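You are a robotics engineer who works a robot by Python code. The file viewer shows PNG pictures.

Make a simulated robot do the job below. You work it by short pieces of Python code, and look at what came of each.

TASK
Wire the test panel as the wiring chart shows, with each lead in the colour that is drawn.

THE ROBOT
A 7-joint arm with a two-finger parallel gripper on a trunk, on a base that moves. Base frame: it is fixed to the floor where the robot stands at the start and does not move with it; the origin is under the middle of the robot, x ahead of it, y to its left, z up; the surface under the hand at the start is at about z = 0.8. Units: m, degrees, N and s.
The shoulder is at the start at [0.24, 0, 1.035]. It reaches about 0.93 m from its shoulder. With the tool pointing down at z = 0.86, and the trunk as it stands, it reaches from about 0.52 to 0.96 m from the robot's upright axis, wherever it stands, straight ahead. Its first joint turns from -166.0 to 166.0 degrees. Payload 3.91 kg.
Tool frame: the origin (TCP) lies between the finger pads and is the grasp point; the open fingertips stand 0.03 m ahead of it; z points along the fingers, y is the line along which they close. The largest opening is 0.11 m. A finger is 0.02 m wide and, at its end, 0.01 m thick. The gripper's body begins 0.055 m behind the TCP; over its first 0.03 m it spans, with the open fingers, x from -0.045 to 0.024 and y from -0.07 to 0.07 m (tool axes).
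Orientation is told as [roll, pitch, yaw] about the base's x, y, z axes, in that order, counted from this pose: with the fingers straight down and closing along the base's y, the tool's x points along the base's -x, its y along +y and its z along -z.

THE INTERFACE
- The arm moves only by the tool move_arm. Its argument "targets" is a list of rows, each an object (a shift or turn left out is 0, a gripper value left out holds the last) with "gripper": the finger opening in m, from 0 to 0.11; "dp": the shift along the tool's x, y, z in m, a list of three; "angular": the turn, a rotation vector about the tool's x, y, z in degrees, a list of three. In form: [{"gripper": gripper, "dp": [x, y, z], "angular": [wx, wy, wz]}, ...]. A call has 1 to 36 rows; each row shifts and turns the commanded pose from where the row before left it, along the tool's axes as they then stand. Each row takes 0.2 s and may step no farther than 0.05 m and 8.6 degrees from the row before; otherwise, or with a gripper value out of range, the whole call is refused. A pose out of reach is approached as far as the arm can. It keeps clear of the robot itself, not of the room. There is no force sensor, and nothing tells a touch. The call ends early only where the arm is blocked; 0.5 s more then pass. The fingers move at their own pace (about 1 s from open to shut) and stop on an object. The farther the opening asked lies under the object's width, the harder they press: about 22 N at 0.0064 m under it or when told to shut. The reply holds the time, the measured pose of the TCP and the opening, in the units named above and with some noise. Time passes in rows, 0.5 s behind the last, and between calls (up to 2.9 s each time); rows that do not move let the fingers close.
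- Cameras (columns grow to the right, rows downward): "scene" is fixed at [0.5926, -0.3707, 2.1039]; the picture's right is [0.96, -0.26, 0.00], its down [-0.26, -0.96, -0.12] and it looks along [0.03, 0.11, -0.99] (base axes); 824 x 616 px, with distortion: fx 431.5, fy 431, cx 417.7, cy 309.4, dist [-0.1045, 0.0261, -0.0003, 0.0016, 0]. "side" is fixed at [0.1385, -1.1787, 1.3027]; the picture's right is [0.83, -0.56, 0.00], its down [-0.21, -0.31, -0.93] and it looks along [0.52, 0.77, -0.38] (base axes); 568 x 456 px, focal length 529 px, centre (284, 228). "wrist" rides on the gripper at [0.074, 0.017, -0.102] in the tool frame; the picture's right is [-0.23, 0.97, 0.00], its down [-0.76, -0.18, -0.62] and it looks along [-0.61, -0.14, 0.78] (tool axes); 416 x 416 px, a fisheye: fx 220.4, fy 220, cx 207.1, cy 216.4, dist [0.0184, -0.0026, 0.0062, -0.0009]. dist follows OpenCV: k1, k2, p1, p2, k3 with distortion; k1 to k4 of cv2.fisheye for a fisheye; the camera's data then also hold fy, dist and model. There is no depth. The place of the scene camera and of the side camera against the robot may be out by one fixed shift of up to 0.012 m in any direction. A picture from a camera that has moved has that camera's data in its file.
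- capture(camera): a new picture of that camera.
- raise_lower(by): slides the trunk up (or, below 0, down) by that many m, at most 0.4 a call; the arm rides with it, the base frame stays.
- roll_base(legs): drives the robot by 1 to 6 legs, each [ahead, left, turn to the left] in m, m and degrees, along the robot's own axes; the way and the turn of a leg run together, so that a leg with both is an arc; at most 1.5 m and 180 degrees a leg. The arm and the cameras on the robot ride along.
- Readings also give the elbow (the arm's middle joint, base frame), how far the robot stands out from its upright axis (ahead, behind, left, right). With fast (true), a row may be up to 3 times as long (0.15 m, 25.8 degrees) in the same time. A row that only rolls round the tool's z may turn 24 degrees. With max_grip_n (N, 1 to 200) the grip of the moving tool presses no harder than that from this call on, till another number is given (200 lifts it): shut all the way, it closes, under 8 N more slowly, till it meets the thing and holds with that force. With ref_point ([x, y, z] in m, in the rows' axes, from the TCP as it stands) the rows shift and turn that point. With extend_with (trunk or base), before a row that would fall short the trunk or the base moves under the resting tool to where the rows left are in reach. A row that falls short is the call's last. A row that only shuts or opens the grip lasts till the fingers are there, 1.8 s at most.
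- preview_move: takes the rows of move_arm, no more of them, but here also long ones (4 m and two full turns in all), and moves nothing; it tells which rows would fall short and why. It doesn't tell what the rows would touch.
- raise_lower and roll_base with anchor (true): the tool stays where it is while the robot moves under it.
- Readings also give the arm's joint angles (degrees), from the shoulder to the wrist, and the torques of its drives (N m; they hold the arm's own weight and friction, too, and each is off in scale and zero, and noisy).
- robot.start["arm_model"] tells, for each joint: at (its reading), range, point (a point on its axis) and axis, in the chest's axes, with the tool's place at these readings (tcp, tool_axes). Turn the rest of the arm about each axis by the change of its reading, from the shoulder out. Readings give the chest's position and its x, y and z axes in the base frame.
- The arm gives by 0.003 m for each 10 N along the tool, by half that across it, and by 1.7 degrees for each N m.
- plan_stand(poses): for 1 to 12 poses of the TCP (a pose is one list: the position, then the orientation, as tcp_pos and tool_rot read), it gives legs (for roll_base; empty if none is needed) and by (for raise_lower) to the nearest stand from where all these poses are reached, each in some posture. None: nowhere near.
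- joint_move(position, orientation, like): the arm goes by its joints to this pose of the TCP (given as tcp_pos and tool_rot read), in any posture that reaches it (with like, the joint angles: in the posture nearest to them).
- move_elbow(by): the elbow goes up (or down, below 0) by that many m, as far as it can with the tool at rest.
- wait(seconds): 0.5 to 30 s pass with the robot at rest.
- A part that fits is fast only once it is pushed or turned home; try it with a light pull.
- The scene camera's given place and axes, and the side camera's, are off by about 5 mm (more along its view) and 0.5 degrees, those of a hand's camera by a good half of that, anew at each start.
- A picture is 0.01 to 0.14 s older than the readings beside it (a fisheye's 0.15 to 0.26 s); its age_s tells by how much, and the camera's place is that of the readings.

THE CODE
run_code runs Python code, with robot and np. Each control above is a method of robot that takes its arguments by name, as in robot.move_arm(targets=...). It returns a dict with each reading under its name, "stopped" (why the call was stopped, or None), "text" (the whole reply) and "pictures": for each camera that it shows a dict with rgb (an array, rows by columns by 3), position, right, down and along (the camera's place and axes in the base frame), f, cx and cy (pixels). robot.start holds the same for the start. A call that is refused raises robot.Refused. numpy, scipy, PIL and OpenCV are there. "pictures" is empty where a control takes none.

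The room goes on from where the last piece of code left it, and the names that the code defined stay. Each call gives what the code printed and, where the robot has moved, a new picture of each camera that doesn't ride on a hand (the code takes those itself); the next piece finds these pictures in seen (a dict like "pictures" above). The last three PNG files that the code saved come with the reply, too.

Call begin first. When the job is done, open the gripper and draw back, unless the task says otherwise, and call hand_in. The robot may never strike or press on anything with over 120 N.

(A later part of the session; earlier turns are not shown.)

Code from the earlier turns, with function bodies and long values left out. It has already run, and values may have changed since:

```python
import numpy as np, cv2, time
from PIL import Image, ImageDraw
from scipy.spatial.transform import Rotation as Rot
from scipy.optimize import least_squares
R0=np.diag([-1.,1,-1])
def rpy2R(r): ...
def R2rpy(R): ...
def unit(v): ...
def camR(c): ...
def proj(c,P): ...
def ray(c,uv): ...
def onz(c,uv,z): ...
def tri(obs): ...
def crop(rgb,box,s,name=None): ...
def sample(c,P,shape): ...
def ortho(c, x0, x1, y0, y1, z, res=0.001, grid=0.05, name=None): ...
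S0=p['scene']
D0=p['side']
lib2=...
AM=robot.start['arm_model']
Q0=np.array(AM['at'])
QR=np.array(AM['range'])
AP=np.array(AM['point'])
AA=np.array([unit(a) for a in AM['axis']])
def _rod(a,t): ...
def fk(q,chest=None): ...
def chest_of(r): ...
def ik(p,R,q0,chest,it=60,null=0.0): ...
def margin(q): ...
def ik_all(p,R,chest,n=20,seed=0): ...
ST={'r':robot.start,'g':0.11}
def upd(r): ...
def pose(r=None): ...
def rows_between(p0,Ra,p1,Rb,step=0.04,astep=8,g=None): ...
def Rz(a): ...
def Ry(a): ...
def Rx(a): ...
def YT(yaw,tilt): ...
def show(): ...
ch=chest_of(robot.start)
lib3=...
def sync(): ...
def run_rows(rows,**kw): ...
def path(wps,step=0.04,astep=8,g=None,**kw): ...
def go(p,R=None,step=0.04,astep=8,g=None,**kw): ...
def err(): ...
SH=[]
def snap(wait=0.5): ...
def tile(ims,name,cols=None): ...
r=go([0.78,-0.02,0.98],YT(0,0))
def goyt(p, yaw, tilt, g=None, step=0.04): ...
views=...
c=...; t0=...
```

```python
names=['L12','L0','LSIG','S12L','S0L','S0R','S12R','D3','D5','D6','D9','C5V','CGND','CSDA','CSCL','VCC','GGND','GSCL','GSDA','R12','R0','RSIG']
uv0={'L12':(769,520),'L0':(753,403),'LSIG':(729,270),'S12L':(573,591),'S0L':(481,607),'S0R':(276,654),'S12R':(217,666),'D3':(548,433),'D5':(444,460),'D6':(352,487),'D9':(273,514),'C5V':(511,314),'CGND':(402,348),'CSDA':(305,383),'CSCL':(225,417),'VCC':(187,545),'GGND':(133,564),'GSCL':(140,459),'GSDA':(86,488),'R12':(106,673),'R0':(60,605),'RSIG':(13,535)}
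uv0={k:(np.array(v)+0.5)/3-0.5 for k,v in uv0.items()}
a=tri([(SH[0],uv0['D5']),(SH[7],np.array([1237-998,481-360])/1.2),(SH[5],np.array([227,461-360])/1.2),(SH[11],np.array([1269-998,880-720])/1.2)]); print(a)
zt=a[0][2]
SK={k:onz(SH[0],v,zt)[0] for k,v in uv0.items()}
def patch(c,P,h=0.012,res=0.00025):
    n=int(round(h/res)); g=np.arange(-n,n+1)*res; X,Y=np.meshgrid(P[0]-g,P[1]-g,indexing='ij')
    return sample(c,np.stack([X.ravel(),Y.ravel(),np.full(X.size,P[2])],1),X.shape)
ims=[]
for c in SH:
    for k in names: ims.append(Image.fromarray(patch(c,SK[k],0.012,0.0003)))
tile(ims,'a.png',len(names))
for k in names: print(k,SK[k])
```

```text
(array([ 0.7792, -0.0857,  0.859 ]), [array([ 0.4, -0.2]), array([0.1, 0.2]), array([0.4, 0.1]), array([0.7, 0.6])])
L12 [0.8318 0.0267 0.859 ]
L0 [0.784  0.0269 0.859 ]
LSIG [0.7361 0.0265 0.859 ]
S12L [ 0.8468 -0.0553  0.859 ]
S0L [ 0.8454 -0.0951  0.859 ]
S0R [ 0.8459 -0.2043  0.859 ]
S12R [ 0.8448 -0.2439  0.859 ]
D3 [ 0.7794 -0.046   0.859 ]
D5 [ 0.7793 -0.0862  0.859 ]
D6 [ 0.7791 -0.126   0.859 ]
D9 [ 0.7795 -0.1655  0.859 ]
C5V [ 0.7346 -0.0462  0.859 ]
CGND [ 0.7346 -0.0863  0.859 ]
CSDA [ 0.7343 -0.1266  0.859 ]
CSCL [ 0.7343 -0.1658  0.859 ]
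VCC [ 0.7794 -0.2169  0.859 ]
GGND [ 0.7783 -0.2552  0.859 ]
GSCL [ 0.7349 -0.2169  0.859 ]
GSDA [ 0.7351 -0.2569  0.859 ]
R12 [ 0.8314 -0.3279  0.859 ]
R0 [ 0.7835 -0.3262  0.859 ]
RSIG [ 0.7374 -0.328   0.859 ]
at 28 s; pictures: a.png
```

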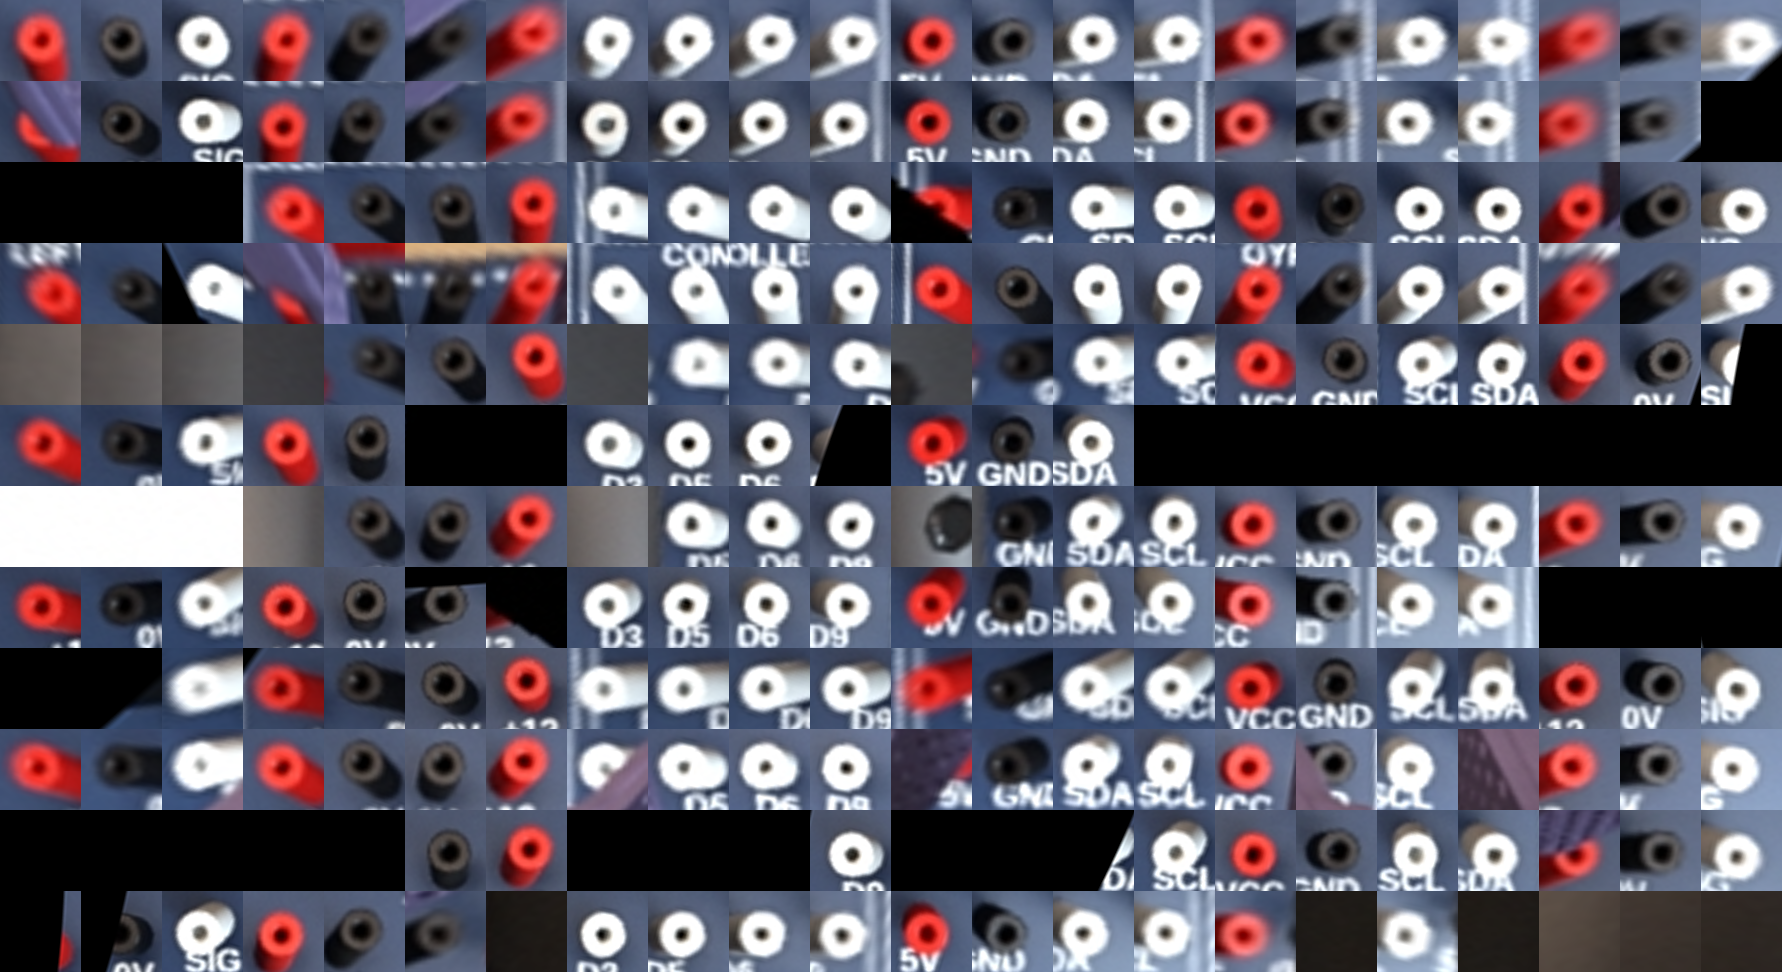

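```python
COL={k:('r' if k in('L12','S12L','S12R','C5V','VCC','R12') else 'k' if k in('L0','S0L','S0R','CGND','GGND','R0') else 'w') for k in names}
def findhole(c,P,col,search=0.003):
    res=0.0002; h=0.0058+search
    im=patch(c,P,h,res).astype(np.float32)
    g=im[...,0] if col!='k' else im[...,0]*1.0
    n=int(0.0046/res); r=np.hypot(*np.meshgrid(np.arange(-n,n+1),np.arange(-n,n+1)))*res
    T=(1/(1+np.exp(-(r-0.0023)/0.0004))).astype(np.float32); M=(r<=0.0046).astype(np.float32)
    S=cv2.matchTemplate(g,T,cv2.TM_CCOEFF_NORMED,mask=M); S=np.nan_to_num(S,nan=0,posinf=0,neginf=0)
    i,j=np.unravel_index(S.argmax(),S.shape); m=S.shape[0]//2
    if min(i,j)==0 or max(i,j)==S.shape[0]-1: return None,0
    di=0.5*(S[i-1,j]-S[i+1,j])/(S[i-1,j]-2*S[i,j]+S[i+1,j]-1e-9); dj=0.5*(S[i,j-1]-S[i,j+1])/(S[i,j-1]-2*S[i,j]+S[i,j+1]-1e-9)
    Q=np.array([P[0]-(i+di-m)*res,P[1]-(j+dj-m)*res,P[2]])
    return Q,S[i,j]
obs=[]
for c in SH:
    for k in names:
        d=c['position']-SK[k]
        if d[2]/np.linalg.norm(d)<0.72: continue
        Q,s=findhole(c,SK[k],COL[k])
        if Q is not None and s>0.8: obs.append((c['id'],k,proj(c,Q)[0],s))
print(len(obs))
# nominal mount
ms=np.array([c['tR'].T@(c['pos0']-c['tp']) for c in SH]); print(ms.mean(0),ms.std(0))
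Rm=Rot.from_matrix([c['tR'].T@c['R0'] for c in SH]); Rm0=Rm.mean().as_matrix(); print(Rm0, np.degrees((Rm*Rm.mean().inv()).as_rotvec()).std(0))
m0=ms.mean(0)
def mkcam(c,tp,tR,mt,mR):
    d=dict(c); d['position']=tp+tR@mt; M=tR@mR; d['right'],d['down'],d['along']=M.T; return d
nv=len(SH)
def unpack(x):
    mt=m0+x[:3]*1e-3; mR=Rot.from_rotvec(np.radians(x[3:6])).as_matrix()@Rm0
    z=0.859+x[6]*1e-3; P={k:np.array([SK[k][0]+x[7+2*i]*1e-3,SK[k][1]+x[8+2*i]*1e-3,z]) for i,k in enumerate(names)}
    v=x[51:51+6*nv].reshape(nv,6); return mt,mR,P,v
def resid(x):
    mt,mR,P,v=unpack(x); out=[]
    for i in range(nv):
        c=SH[i]; d=mkcam(c,c['tp']+v[i,:3]*1e-3,Rot.from_rotvec(np.radians(v[i,3:])).as_matrix()@c['tR'],mt,mR)
        o=[a for a in obs if a[0]==i]
        out.append(((proj(d,[P[a[1]] for a in o])-np.array([a[2] for a in o]))/0.2).ravel())
    return np.concatenate(out+[(v/np.array([.3,.3,.3,.1,.1,.1])).ravel(),x[:3]/3,x[3:6]/0.4])
sol=least_squares(resid,np.zeros(51+6*nv),loss='soft_l1')
mt,mR,P,v=unpack(sol.x); print(sol.x[:7]); print(v); rr=resid(sol.x)[:2*len(obs)]*0.2; print(rr.std(),np.abs(rr).max())
print(np.sqrt(np.diag(np.linalg.inv(sol.jac.T@sol.jac)))[:9])
for k in names: print(k,P[k],sum(a[1]==k for a in obs))
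rs=[upd(robot.wait(seconds=0.5)) for i in range(12)]
print(np.array([r['tcp_pos']+r['tool_rot'] for r in rs])); print(np.array([r['joint angles'] for r in rs]).std(0),np.array([r['chest position'] for r in rs]).std(0),np.array([r['joint torques'] for r in rs]).std(0))
```

```text
159
[ 0.0735  0.0169 -0.1017] [0.0005 0.0005 0.001 ]
[[-0.2268 -0.762  -0.6066]
 [ 0.9739 -0.1778 -0.1407]
 [-0.0007 -0.6227  0.7824]] [0.1229 0.0697 0.0734]
[ 0.2143  0.6621  0.5703 -0.1138 -0.2339  0.227  -2.0319]
[[-0.1317 -0.0777 -0.269   0.0165  0.0656 -0.0182]
 [ 0.9051  0.4212  0.0997  0.0368 -0.0219  0.0137]
 [ 0.8542 -0.0241  1.1056  0.036  -0.0291 -0.0689]
 [ 0.0529  0.7024 -0.4703 -0.0173 -0.0582 -0.0037]
 [-0.0505 -0.2867 -0.693  -0.0281  0.0432 -0.0182]
 [-0.0756  0.0103  1.4696 -0.0107 -0.008   0.0016]
 [ 0.017  -0.7346 -0.3474  0.0022 -0.0052  0.1568]
 [ 0.0542  0.0618  0.0188  0.085   0.0068  0.0054]
 [ 0.2422  0.0463 -0.571  -0.0624 -0.0243  0.0095]
 [-0.3753  0.0144  0.224  -0.0123  0.0303 -0.1575]
 [-0.3895  0.1758  0.5874  0.0744  0.0448  0.0523]
 [-0.1941 -0.3191  0.0803 -0.0622  0.0631 -0.0061]]
0.09576973347182646 0.31253352929667244
[0.2333 0.2123 0.8365 0.0554 0.0611 0.0893 0.8083 0.3494 0.3406]
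L12 [0.8327 0.027  0.857 ] 3
L0 [0.7848 0.0272 0.857 ] 4
LSIG [0.7369 0.0273 0.857 ] 5
S12L [ 0.8474 -0.0558  0.857 ] 6
S0L [ 0.8474 -0.0958  0.857 ] 8
S0R [ 0.8469 -0.2057  0.857 ] 7
S12R [ 0.8467 -0.2455  0.857 ] 6
D3 [ 0.7796 -0.0456  0.857 ] 5
D5 [ 0.7794 -0.0855  0.857 ] 10
D6 [ 0.7793 -0.1255  0.857 ] 11
D9 [ 0.7792 -0.1655  0.857 ] 11
C5V [ 0.7346 -0.0455  0.857 ] 6
CGND [ 0.7345 -0.0856  0.857 ] 7
CSDA [ 0.7344 -0.1253  0.857 ] 11
CSCL [ 0.7343 -0.1653  0.857 ] 11
VCC [ 0.7789 -0.2164  0.857 ] 8
GGND [ 0.7788 -0.2564  0.857 ] 7
GSCL [ 0.7341 -0.2162  0.857 ] 10
GSDA [ 0.7339 -0.256   0.857 ] 7
R12 [ 0.8313 -0.3283  0.857 ] 5
R0 [ 0.7835 -0.3283  0.857 ] 6
RSIG [ 0.7356 -0.3279  0.857 ] 5
[[  0.759   -0.1005   0.9408   0.2      0.1    -90.1   ]
 [  0.759   -0.1005   0.9408   0.2      0.     -90.1   ]
 [  0.759   -0.1005   0.9408   0.2      0.     -90.1   ]
 [  0.759   -0.1005   0.9408   0.2      0.     -90.1   ]
 [  0.759   -0.1005   0.9408   0.2      0.     -90.1   ]
 [  0.759   -0.1005   0.9408   0.2      0.     -90.1   ]
 [  0.759   -0.1005   0.9408   0.2      0.     -90.1   ]
 [  0.759   -0.1005   0.9408   0.2      0.     -90.1   ]
 [  0.759   -0.1005   0.9408   0.2      0.     -90.1   ]
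 [  0.759   -0.1005   0.9408   0.2      0.     -90.1   ]
 [  0.759   -0.1005   0.9408   0.2      0.     -90.1   ]
 [  0.759   -0.1005   0.9408   0.2      0.     -90.1   ]]
[0. 0. 0. 0. 0. 0. 0.] [0. 0. 0.] [0.1042 0.0932 0.0849 0.1037 0.0208 0.0104 0.0119]
at 34 s; pictures: scene, side
```

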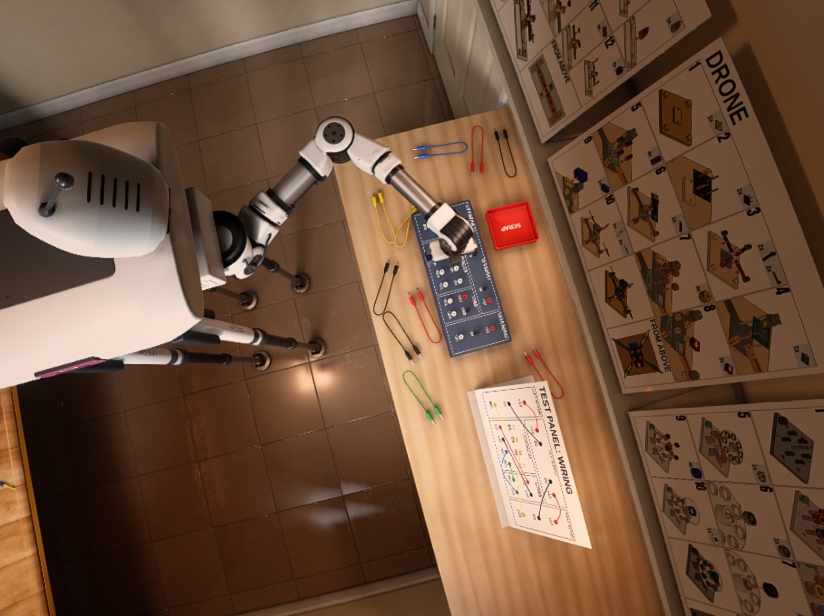

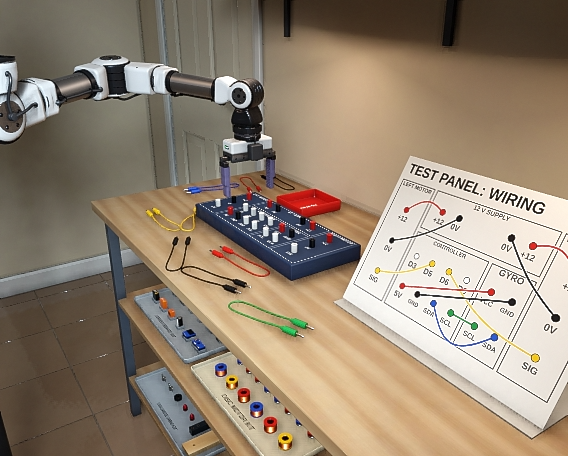

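```python
for c in SH:
    c['tR2']=c['R0']@Rm0.T; c['tp2']=c['pos0']-c['tR2']@m0
def resid2(x):
    mt,mR,P,v=unpack(x); out=[]
    for i in range(nv):
        c=SH[i]; d=mkcam(c,c['tp2']+v[i,:3]*1e-3,Rot.from_rotvec(np.radians(v[i,3:])).as_matrix()@c['tR2'],mt,mR)
        o=[a for a in obs if a[0]==i]
        out.append(((proj(d,[P[a[1]] for a in o])-np.array([a[2] for a in o]))/0.2).ravel())
    return np.concatenate(out+[(v/np.array([.3,.3,.3,.1,.1,.1])).ravel(),x[:3]/3,x[3:6]/0.4])
sol2=least_squares(resid2,np.zeros(51+6*nv),loss='soft_l1')
mt2,mR2,P2,v2=unpack(sol2.x); print(sol.cost,sol2.cost,sol2.x[:7]); print(v2)
for c in SH:
    f=fk(c['q'],c['chest'])
    print(c['id'],'cam-cmd',(c['tp2']-c['cp'])*1e3,'read-cmd',(c['tp']-c['cp'])*1e3,'fk-cmd',(f[0]-c['cp'])*1e3,c['chest'][0])
r=robot.capture(camera='wrist'); print(r.keys()); print(r['pictures']['wrist']['position'],SH[-1]['pos0'])
```

```text
59.66404039041372 60.75381176010019 [ 0.2098  0.7993 -0.0271 -0.0731 -0.2079  0.1706 -1.9787]
[[-0.345   0.0306 -1.4081  0.0459  0.0842  0.0086]
 [-0.1418 -0.7514  0.9768 -0.0575  0.0402 -0.0164]
 [ 0.682  -0.1421 -0.3261 -0.0347 -0.0732 -0.0536]
 [ 0.0593  1.0751 -0.3575  0.026  -0.0508 -0.008 ]
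 [ 0.1634  0.3885  0.0028  0.0428  0.0243 -0.0292]
 [ 0.2965  0.1262 -0.3383  0.0175 -0.0237  0.0103]
 [-0.2141 -0.2054  0.7487 -0.0578  0.043   0.0481]
 [ 0.0442  0.6474  0.4536  0.1065 -0.0005 -0.042 ]
 [-0.0225 -0.3936 -0.9969 -0.0198  0.0103 -0.0964]
 [-0.3408 -0.5548  0.0386 -0.113   0.018   0.0094]
 [-0.01    0.2882  0.3203  0.0318  0.0061  0.0786]
 [ 0.0567 -0.0766  0.2255 -0.0056 -0.0039  0.0242]]
0 cam-cmd [0.9243 0.6677 1.6693] read-cmd [0.8 1.  0.4] fk-cmd [ 0.1523 -0.8563 -0.7337] [ 0.14   -0.001   1.1327]
1 cam-cmd [-0.2285  0.9075  0.3527] read-cmd [-1.2 -0.2  1.5] fk-cmd [ 0.1186 -1.149   0.9522] [ 0.1401 -0.001   1.1327]
2 cam-cmd [-0.8179 -0.6093 -2.3036] read-cmd [-0.9 -0.4 -3.7] fk-cmd [ 0.4357 -1.6801 -3.7728] [ 0.1401 -0.001   1.1327]
3 cam-cmd [ 0.2686 -2.1916 -0.1806] read-cmd [ 0.4 -1.7  0.2] fk-cmd [ 0.9419 -2.0818 -1.3036] [ 0.1402 -0.0011  1.1327]
4 cam-cmd [-0.1508 -1.6304  0.9278] read-cmd [ 0.2 -0.6  1.8] fk-cmd [ 0.4897 -1.1391 -0.2766] [ 0.1401 -0.001   1.1327]
5 cam-cmd [-0.4494 -2.6143  0.9346] read-cmd [ 0.3 -2.3 -0.9] fk-cmd [-0.0632 -3.3977 -1.1097] [ 0.1403 -0.0015  1.1362]
6 cam-cmd [ 1.4048 -0.9977  1.0133] read-cmd [ 1.4 -0.2  2.5] fk-cmd [ 2.0096 -1.9042  0.5125] [ 0.1403 -0.0014  1.1362]
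7 cam-cmd [ 0.846  -1.2093  0.4196] read-cmd [ 1.1 -0.6  1.1] fk-cmd [ 1.3475 -1.9759  0.4788] [ 0.1404 -0.001   1.136 ]
8 cam-cmd [-0.1094 -0.7828  3.3952] read-cmd [-0.4 -1.2  3. ] fk-cmd [ 0.6731 -1.8038  1.8505] [ 0.1404 -0.001   1.136 ]
9 cam-cmd [1.0975 0.6664 0.1583] read-cmd [0.9 0.1 0. ] fk-cmd [ 1.8077 -0.4169  0.0245] [ 0.1404 -0.0011  1.136 ]
10 cam-cmd [ 0.2763 -1.1465  0.2284] read-cmd [ 0.7 -0.6  0.1] fk-cmd [ 0.9652 -1.1697  0.2972] [ 0.1404 -0.001   1.136 ]
11 cam-cmd [-1.3697 -0.7474  0.4367] read-cmd [-1.  -0.5  0.8] fk-cmd [ 0.128  -0.1129  0.4748] [0.1409 0.0004 1.1343]
dict_keys(['stopped', 'text', 'taken', 'pictures'])
[ 0.7757 -0.0273  1.0422] [ 0.7757 -0.0273  1.0422]
at 34 s; pictures: none, as the robot has not moved
```

```python
for c in SH:
    c['tpa']=(c['tp']+c['tp2'])/2; c['tRa']=Rot.from_matrix([c['tR'],c['tR2']]).mean().as_matrix()
def resid3(x):
    mt,mR,P,v=unpack(x); out=[]
    for i in range(nv):
        c=SH[i]; d=mkcam(c,c['tpa']+v[i,:3]*1e-3,Rot.from_rotvec(np.radians(v[i,3:])).as_matrix()@c['tRa'],mt,mR)
        o=[a for a in obs if a[0]==i]
        out.append(((proj(d,[P[a[1]] for a in o])-np.array([a[2] for a in o]))/0.12).ravel())
    return np.concatenate(out+[(v/np.array([.3,.3,.5,.06,.06,.06])).ravel(),x[:3]/3,x[3:6]/0.4])
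sol3=least_squares(resid3,np.zeros(51+6*nv),loss='soft_l1')
MT,MR,SKf,v3=unpack(sol3.x); print(sol3.x[:7],v3.std(0),MT,SKf['D5'],SKf['RSIG'],SKf['L12'])
def setcam(c,tp,tR):
    c['P'],c['R']=tp,tR; c['position']=tp+tR@MT; c['right'],c['down'],c['along']=(tR@MR).T
for i,c in enumerate(SH): setcam(c,c['tpa']+v3[i,:3]*1e-3,Rot.from_rotvec(np.radians(v3[i,3:])).as_matrix()@c['tRa'])
SK0=SK; SK=SKf
_snap0=snap
def snap(wait=0.5):
    c=_snap0(wait); c['tR2']=c['R0']@Rm0.T; c['tp2']=c['pos0']-c['tR2']@m0
    c['tpa']=(c['tp']+c['tp2'])/2; c['tRa']=Rot.from_matrix([c['tR'],c['tR2']]).mean().as_matrix()
    setcam(c,c['tpa'],c['tRa']); return c
goyt([0.63,-0.22,0.93],270,0); goyt([0.62,-0.22,0.87],270,0); c1=snap()
goyt([0.62,-0.22,0.93],270,0); goyt([0.62,-0.17,0.93],180,0); goyt([0.60,-0.17,0.87],180,0); c2=snap()
goyt([0.60,-0.17,0.87],180,-15); c3=snap()
tile([crop(c['rgb'],(0,0,416,300),1.6) for c in (c1,c2,c3)],'a.png')
tile([ortho(c,0.60,0.68,-0.22,-0.14,0.805,0.000125,0.01) for c in (c1,c2,c3)],'b.png')
```

```text
[ 0.1874  0.7132  0.353  -0.0863 -0.2239  0.1599 -2.1768] [0.3142 0.3558 0.5242 0.0298 0.0232 0.0475] [ 0.0737  0.0177 -0.1014] [ 0.7793 -0.0855  0.8568] [ 0.7358 -0.3282  0.8568] [0.8325 0.0272 0.8568]
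at 43 s; pictures: scene, side, a.png, b.png
```

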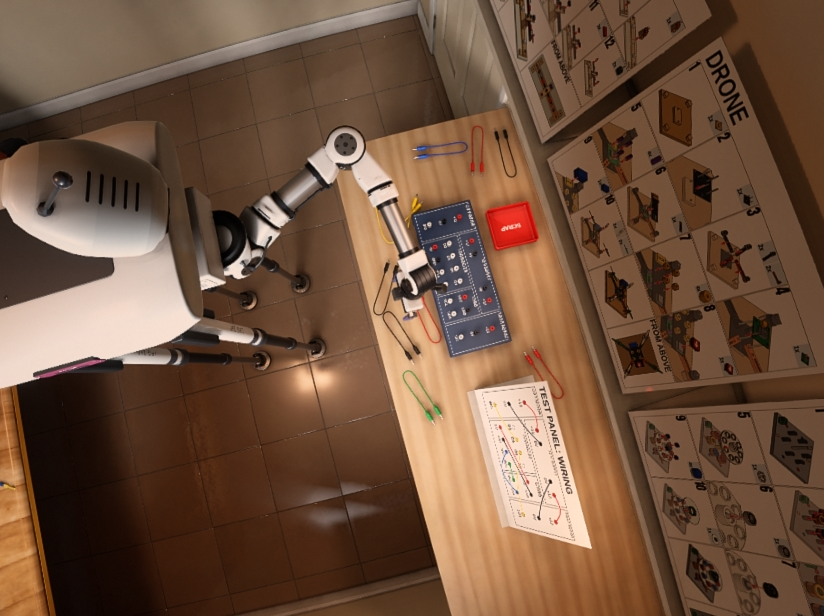

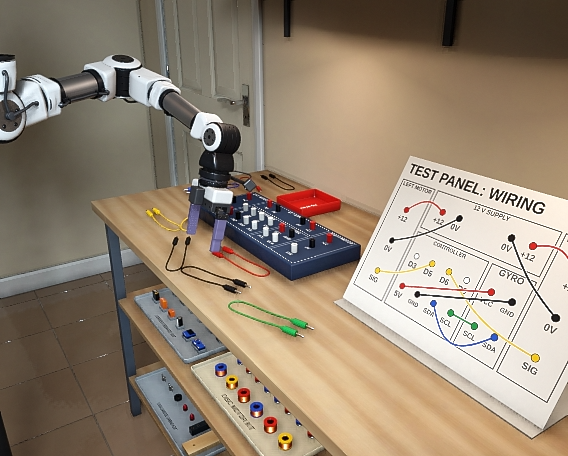

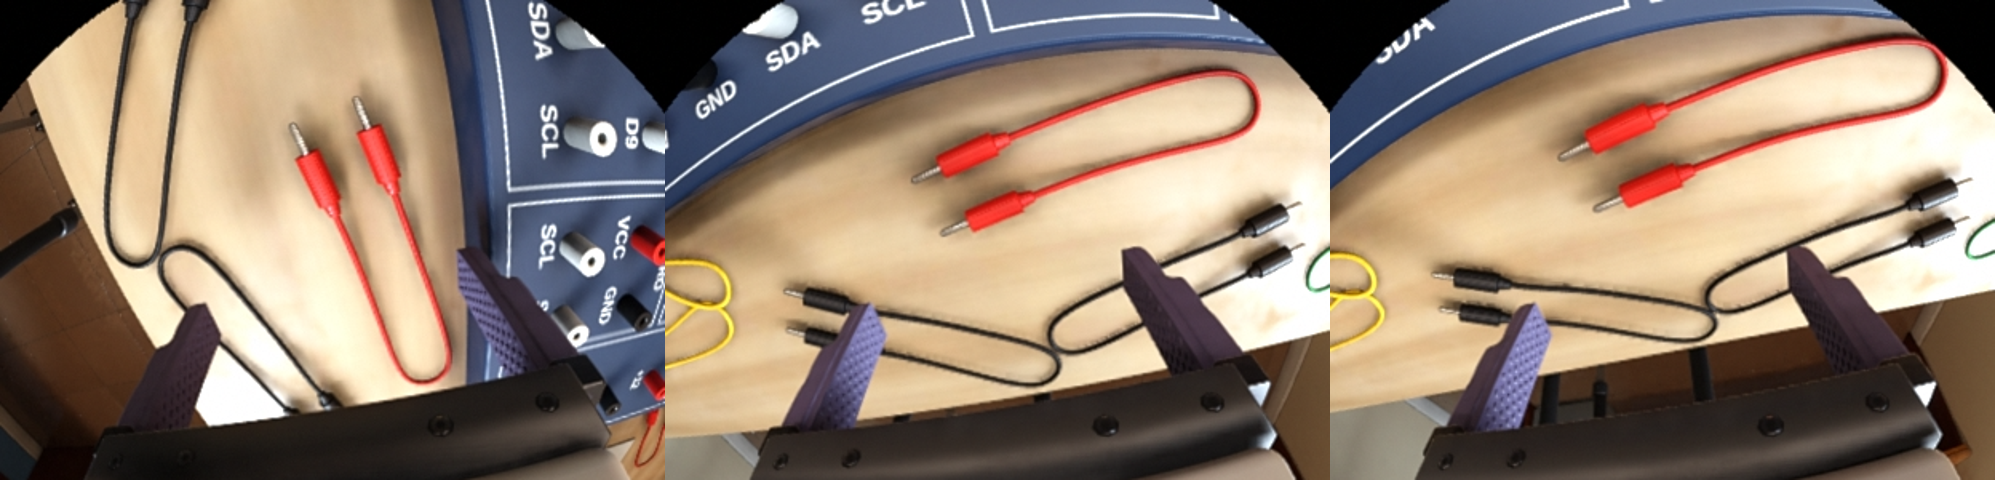

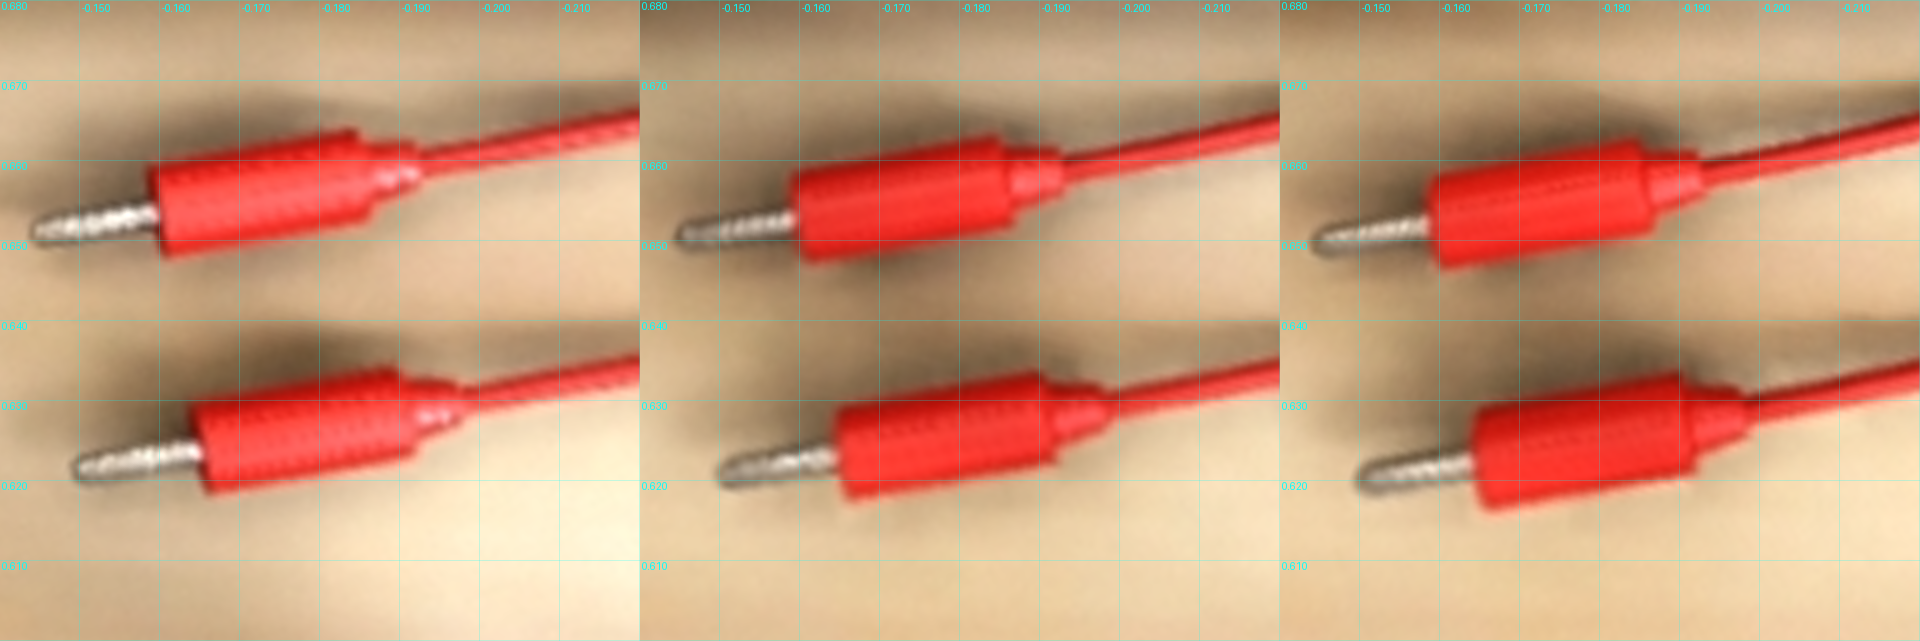

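```python
def grip(g,n=1,**kw):
    ST['g']=g
    return upd(robot.move_arm(targets=[{'gripper':g}]+[{}]*(n-1),**kw))
goyt([0.57,-0.22,0.95],180,0); goyt([0.57,-0.22,0.95],90,0)
def toolcam(c):
    d=dict(c); d['position']=MT.copy(); d['right'],d['down'],d['along']=MR.T; return d
ims=[];FC=[]
for g in [0.11,0.06,0.025,0.0]:
    grip(g); c=snap(); FC.append(c); w=c['w']; print(w)
    tc=toolcam(c); s=5
    ctr=proj(tc,[0,0,0.015])[0]
    box=(90,130,350,270)
    im=crop(c['rgb'],box,3.8); d=ImageDraw.Draw(im)
    for sg in (1,-1):
        for pt in [(0.01,sg*w/2,0.03),(-0.01,sg*w/2,0.03),(0.01,sg*(w/2+0.01),0.03),(0.01,sg*w/2,0.0),(-0.01,sg*w/2,0.0)]:
            u=(proj(tc,pt)[0]+0.5-box[:2])*3.8; d.ellipse([u[0]-2,u[1]-2,u[0]+2,u[1]+2],fill=(0,255,0))
    ims.append(im)
tile(ims,'a.png',2)
```

```text
0.1101
0.0601
0.0253
0.0
at 52 s; pictures: scene, side, a.png
```

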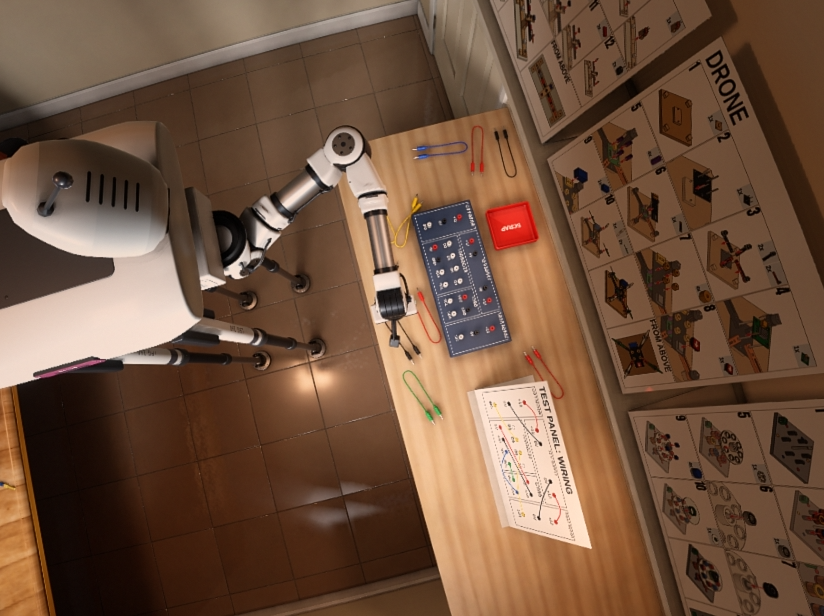

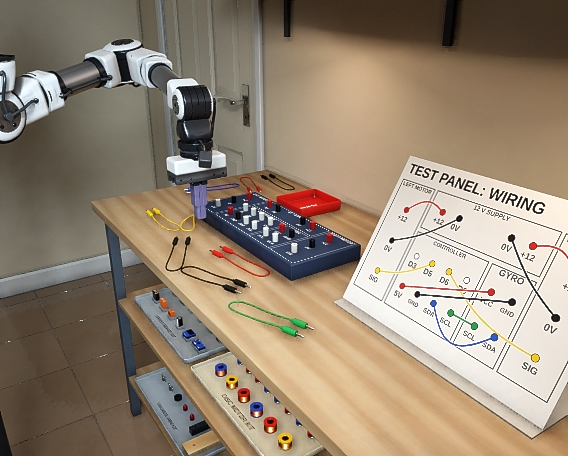

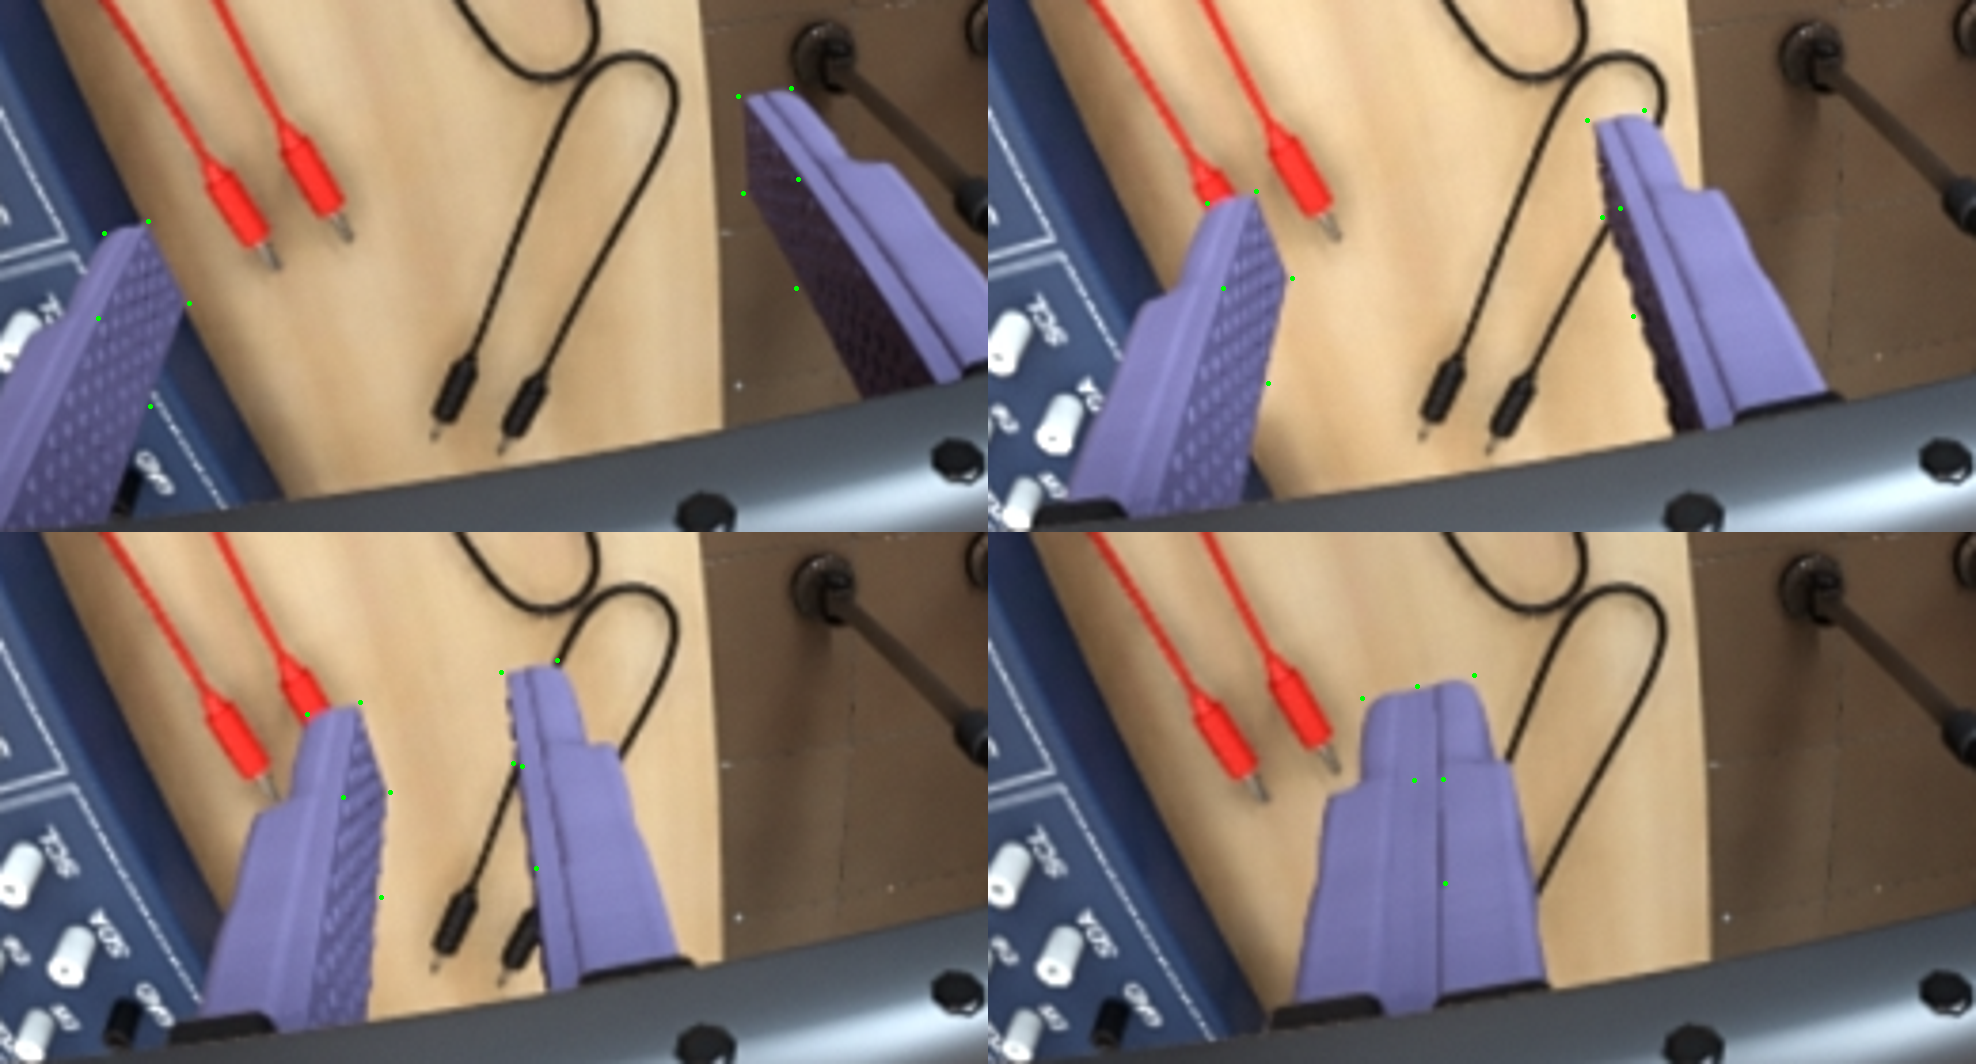

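```python
def zsearch(cs,x0,x1,y0,y1,zs):
    out=[]
    for z in zs:
        ims=[cv2.cvtColor(np.array(ortho(c,x0,x1,y0,y1,z,0.0005,0)),cv2.COLOR_RGB2GRAY).astype(float) for c in cs]
        ims=[(i-cv2.GaussianBlur(i,(0,0),6)) for i in ims]; ims=[i/i.std() for i in ims]
        out.append(np.mean([ (ims[i]*ims[j]).mean() for i in range(len(ims)) for j in range(i)]))
    return zs[int(np.argmax(out))],max(out)
print(zsearch([SH[i] for i in (1,2,6,7,9,11)],0.798,0.825,-0.16,-0.07,np.arange(0.825,0.85,0.0005)))
S1=seen['scene'];D1=seen['side']
# scene camera calibration on the sockets
def refine_fixed(c,uvs,Ps,sig=(5e-3,0.5)):
    def f(x):
        d=dict(c); d['position']=c['position']+x[:3]*1e-3; M=Rot.from_rotvec(np.radians(x[3:])).as_matrix()@camR(c); d['right'],d['down'],d['along']=M.T; return d
    s=least_squares(lambda x:np.r_[((proj(f(x),Ps)-uvs)/0.4).ravel(),x[:3]/8,x[3:]/0.5],np.zeros(6),loss='soft_l1')
    print(s.x,np.abs(s.fun[:-6]).max()*0.4); d=f(s.x); return {k:d[k] for k in d if k!='rgb'}
for c,box,s,nm in ((S0,(405,190,520,365),6,'a.png'),(D0,(185,180,370,290),7,'b.png')):
    im=crop(c['rgb'],box,s); d=ImageDraw.Draw(im)
    for k in names:
        u=(proj(c,SK[k])[0]+0.5-box[:2])*s; d.ellipse([u[0]-2,u[1]-2,u[0]+2,u[1]+2],fill=(0,255,0))
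    im.save(nm)
tile([ortho(SH[7],0.67,0.90,-0.16,0.1,0.837,0.0004,0.02),ortho(SH[2],0.67,0.90,-0.42,-0.16,0.837,0.0004,0.02)],'c.png')
```

```text
(np.float64(0.8394999999999984), np.float64(0.9023092581975298))
at 52 s; pictures: a.png, b.png, c.png
```

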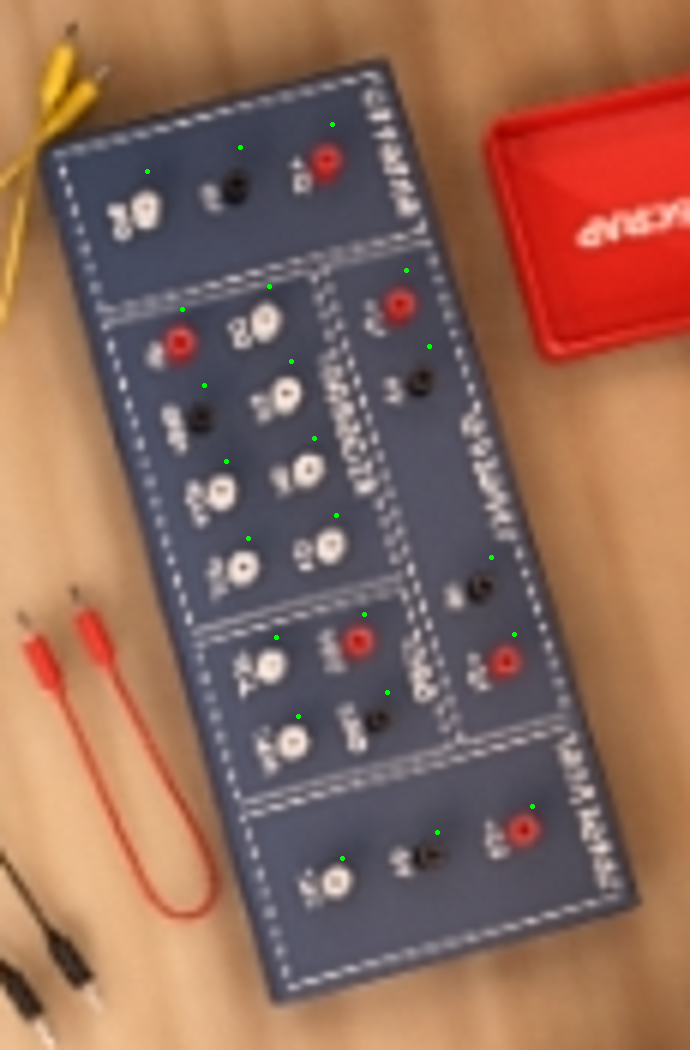

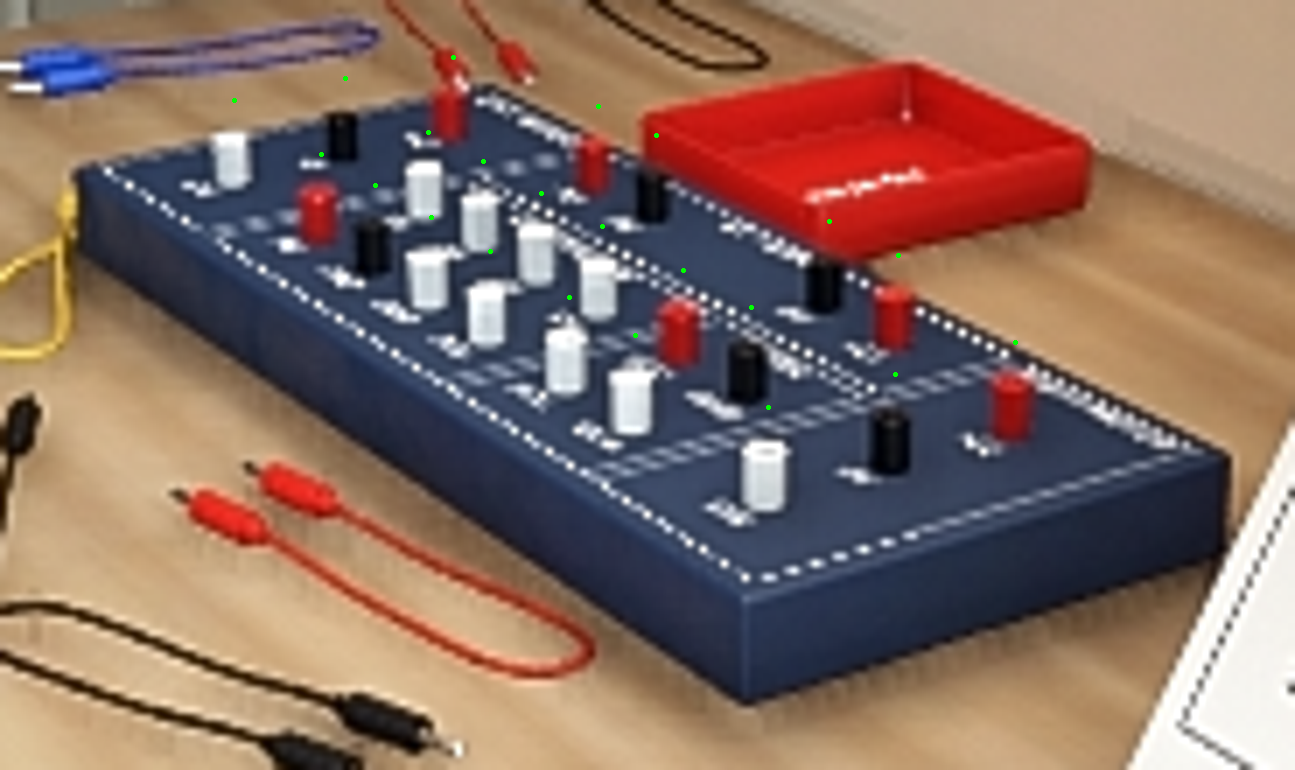

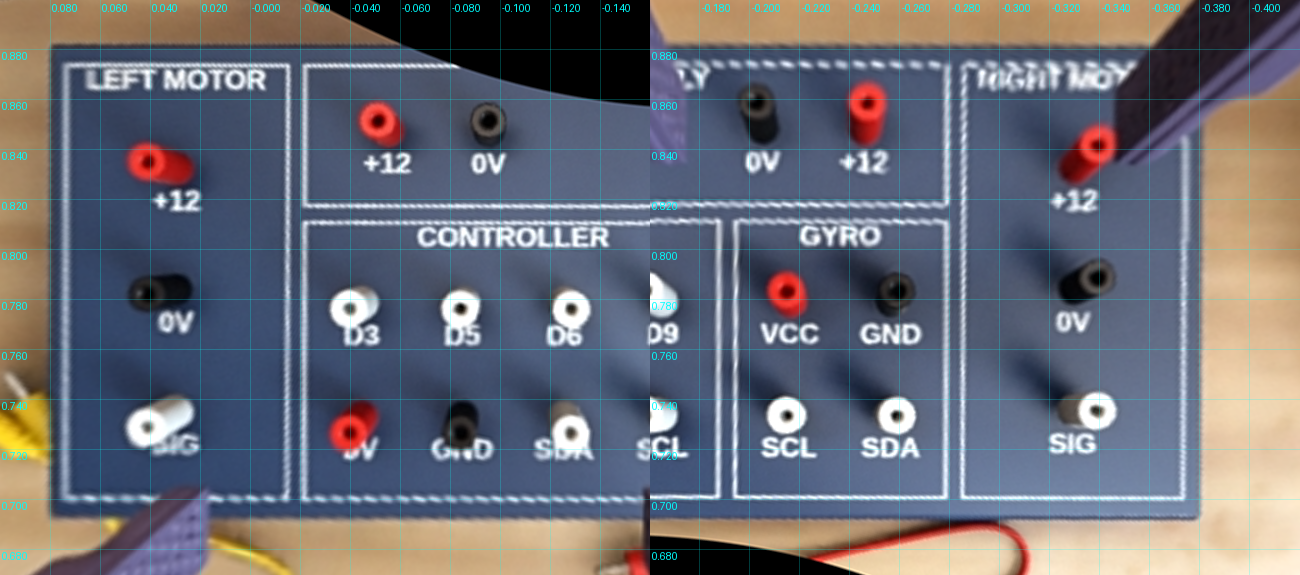

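```python
sc={'L12':(326,162),'L0':(236,187),'LSIG':(146,211),'S12L':(400,304),'S0L':(421,381),'S0R':(481,587),'S12R':(506,660),'D3':(265,321),'D5':(287,395),'D6':(308,469),'D9':(331,545),'C5V':(179,343),'CGND':(200,417),'CSDA':(221,492),'CSCL':(243,567),'VCC':(358,640),'GGND':(378,718),'GSCL':(271,665),'GSDA':(293,742),'R12':(524,830),'R0':(430,855),'RSIG':(336,881)}
uv=np.array([np.array(sc[k])/6+[405,190]-0.5 for k in sc]); Ps=np.array([SK[k] for k in sc])
# add table-level points: red plug centres
uv=np.vstack([uv,np.array([[95,635],[43,660]])/6+[405,190]-0.5]); Ps=np.vstack([Ps,[[0.6555,-0.1725,0.8055],[0.6260,-0.1778,0.8055]]])
SC=refine_fixed(S0,uv,Ps)
sd={'LSIG':(231,136),'L0':(342,117),'L12':(450,94),'S12L':(593,142),'S0L':(652,172),'S0R':(824,260),'S12R':(893,292),'D3':(423,166),'D5':(479,197),'D6':(536,229),'D9':(598,263),'C5V':(318,188),'CSDA':(428,255),'CSCL':(487,288),'GSCL':(566,335),'GSDA':(631,373),'VCC':(679,307),'GGND':(747,347),'RSIG':(765,447),'R0':(889,414),'R12':(1012,381)}
uv=np.array([np.array(sd[k])/7+[185,180]-0.5 for k in sd]); Ps=np.array([SK[k] for k in sd])
uv=np.vstack([uv,np.array([[292,486],[222,514]])/7+[185,180]-0.5]); Ps=np.vstack([Ps,[[0.6555,-0.1725,0.8055],[0.6260,-0.1778,0.8055]]])
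SD=refine_fixed(D0,uv,Ps)
def scene(rgb=None):
    d=dict(SC); d['rgb']=robot.capture(camera='scene')['pictures']['scene']['rgb'] if rgb is None else rgb; return d
def side(rgb=None):
    d=dict(SD); d['rgb']=robot.capture(camera='side')['pictures']['side']['rgb'] if rgb is None else rgb; return d
s0=scene(S0['rgb']); d0=side(D0['rgb'])
print('chart top left',tri([(s0,(547,381)),(d0,(411,156))]))
print('chart foot left',tri([(s0,(467.5,391.5)),(d0,(334,302))]))
print('chart foot right',tri([(s0,(502,528)),(d0,(532,438))]))
print('chart back left',onz(s0,(532.5,375),0.8))
print('table corner',tri([(s0,(331,151)),(d0,(91,202))]))
print('tray',tri([(s0,(528,201.5)),(d0,(185+908/7,180+62/7))]),tri([(s0,(538,238)),(d0,(185+1090/7,180+140/7))]),tri([(s0,(495.5,250)),(d0,(185+820/7,180+205/7))]))
ortho(scene(S1['rgb']),0.45,1.15,-0.65,0.40,0.8055,0.0007,name='a.png')
```

```text
[ 0.5416  0.2858 27.8304  0.3814 -0.0978 -0.0056] 0.4618150901838476
[ 1.6538  1.6055  3.1893  0.2566 -0.3462  0.0047] 0.47207862279478263
chart top left (array([ 0.8882, -0.4978,  1.0622]), [array([-0.6, -0.3]), array([ 0.8, -0.2])])
chart foot left (array([ 0.7159, -0.4944,  0.7993]), [array([-0.2, -0.1]), array([ 0.4, -0. ])])
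chart foot right (array([ 0.7044, -0.915 ,  0.8035]), [array([-0.5, -0.4]), array([ 1.6, -0.1])])
chart back left [[ 0.9237 -0.5005  0.8   ]]
table corner (array([0.4962, 0.3826, 0.7916]), [array([-0.4, -0. ]), array([0.4, 0. ])])
tray (array([1.0637, 0.0287, 0.8276]), [array([-0.6, -0.2]), array([ 0.6, -0.1])]) (array([ 1.0593, -0.0955,  0.8282]), [array([0., 0.]), array([-0.,  0.])]) (array([ 0.92  , -0.0995,  0.829 ]), [array([0.7, 0.2]), array([-0.9,  0.1])])
at 52 s; pictures: a.png
```

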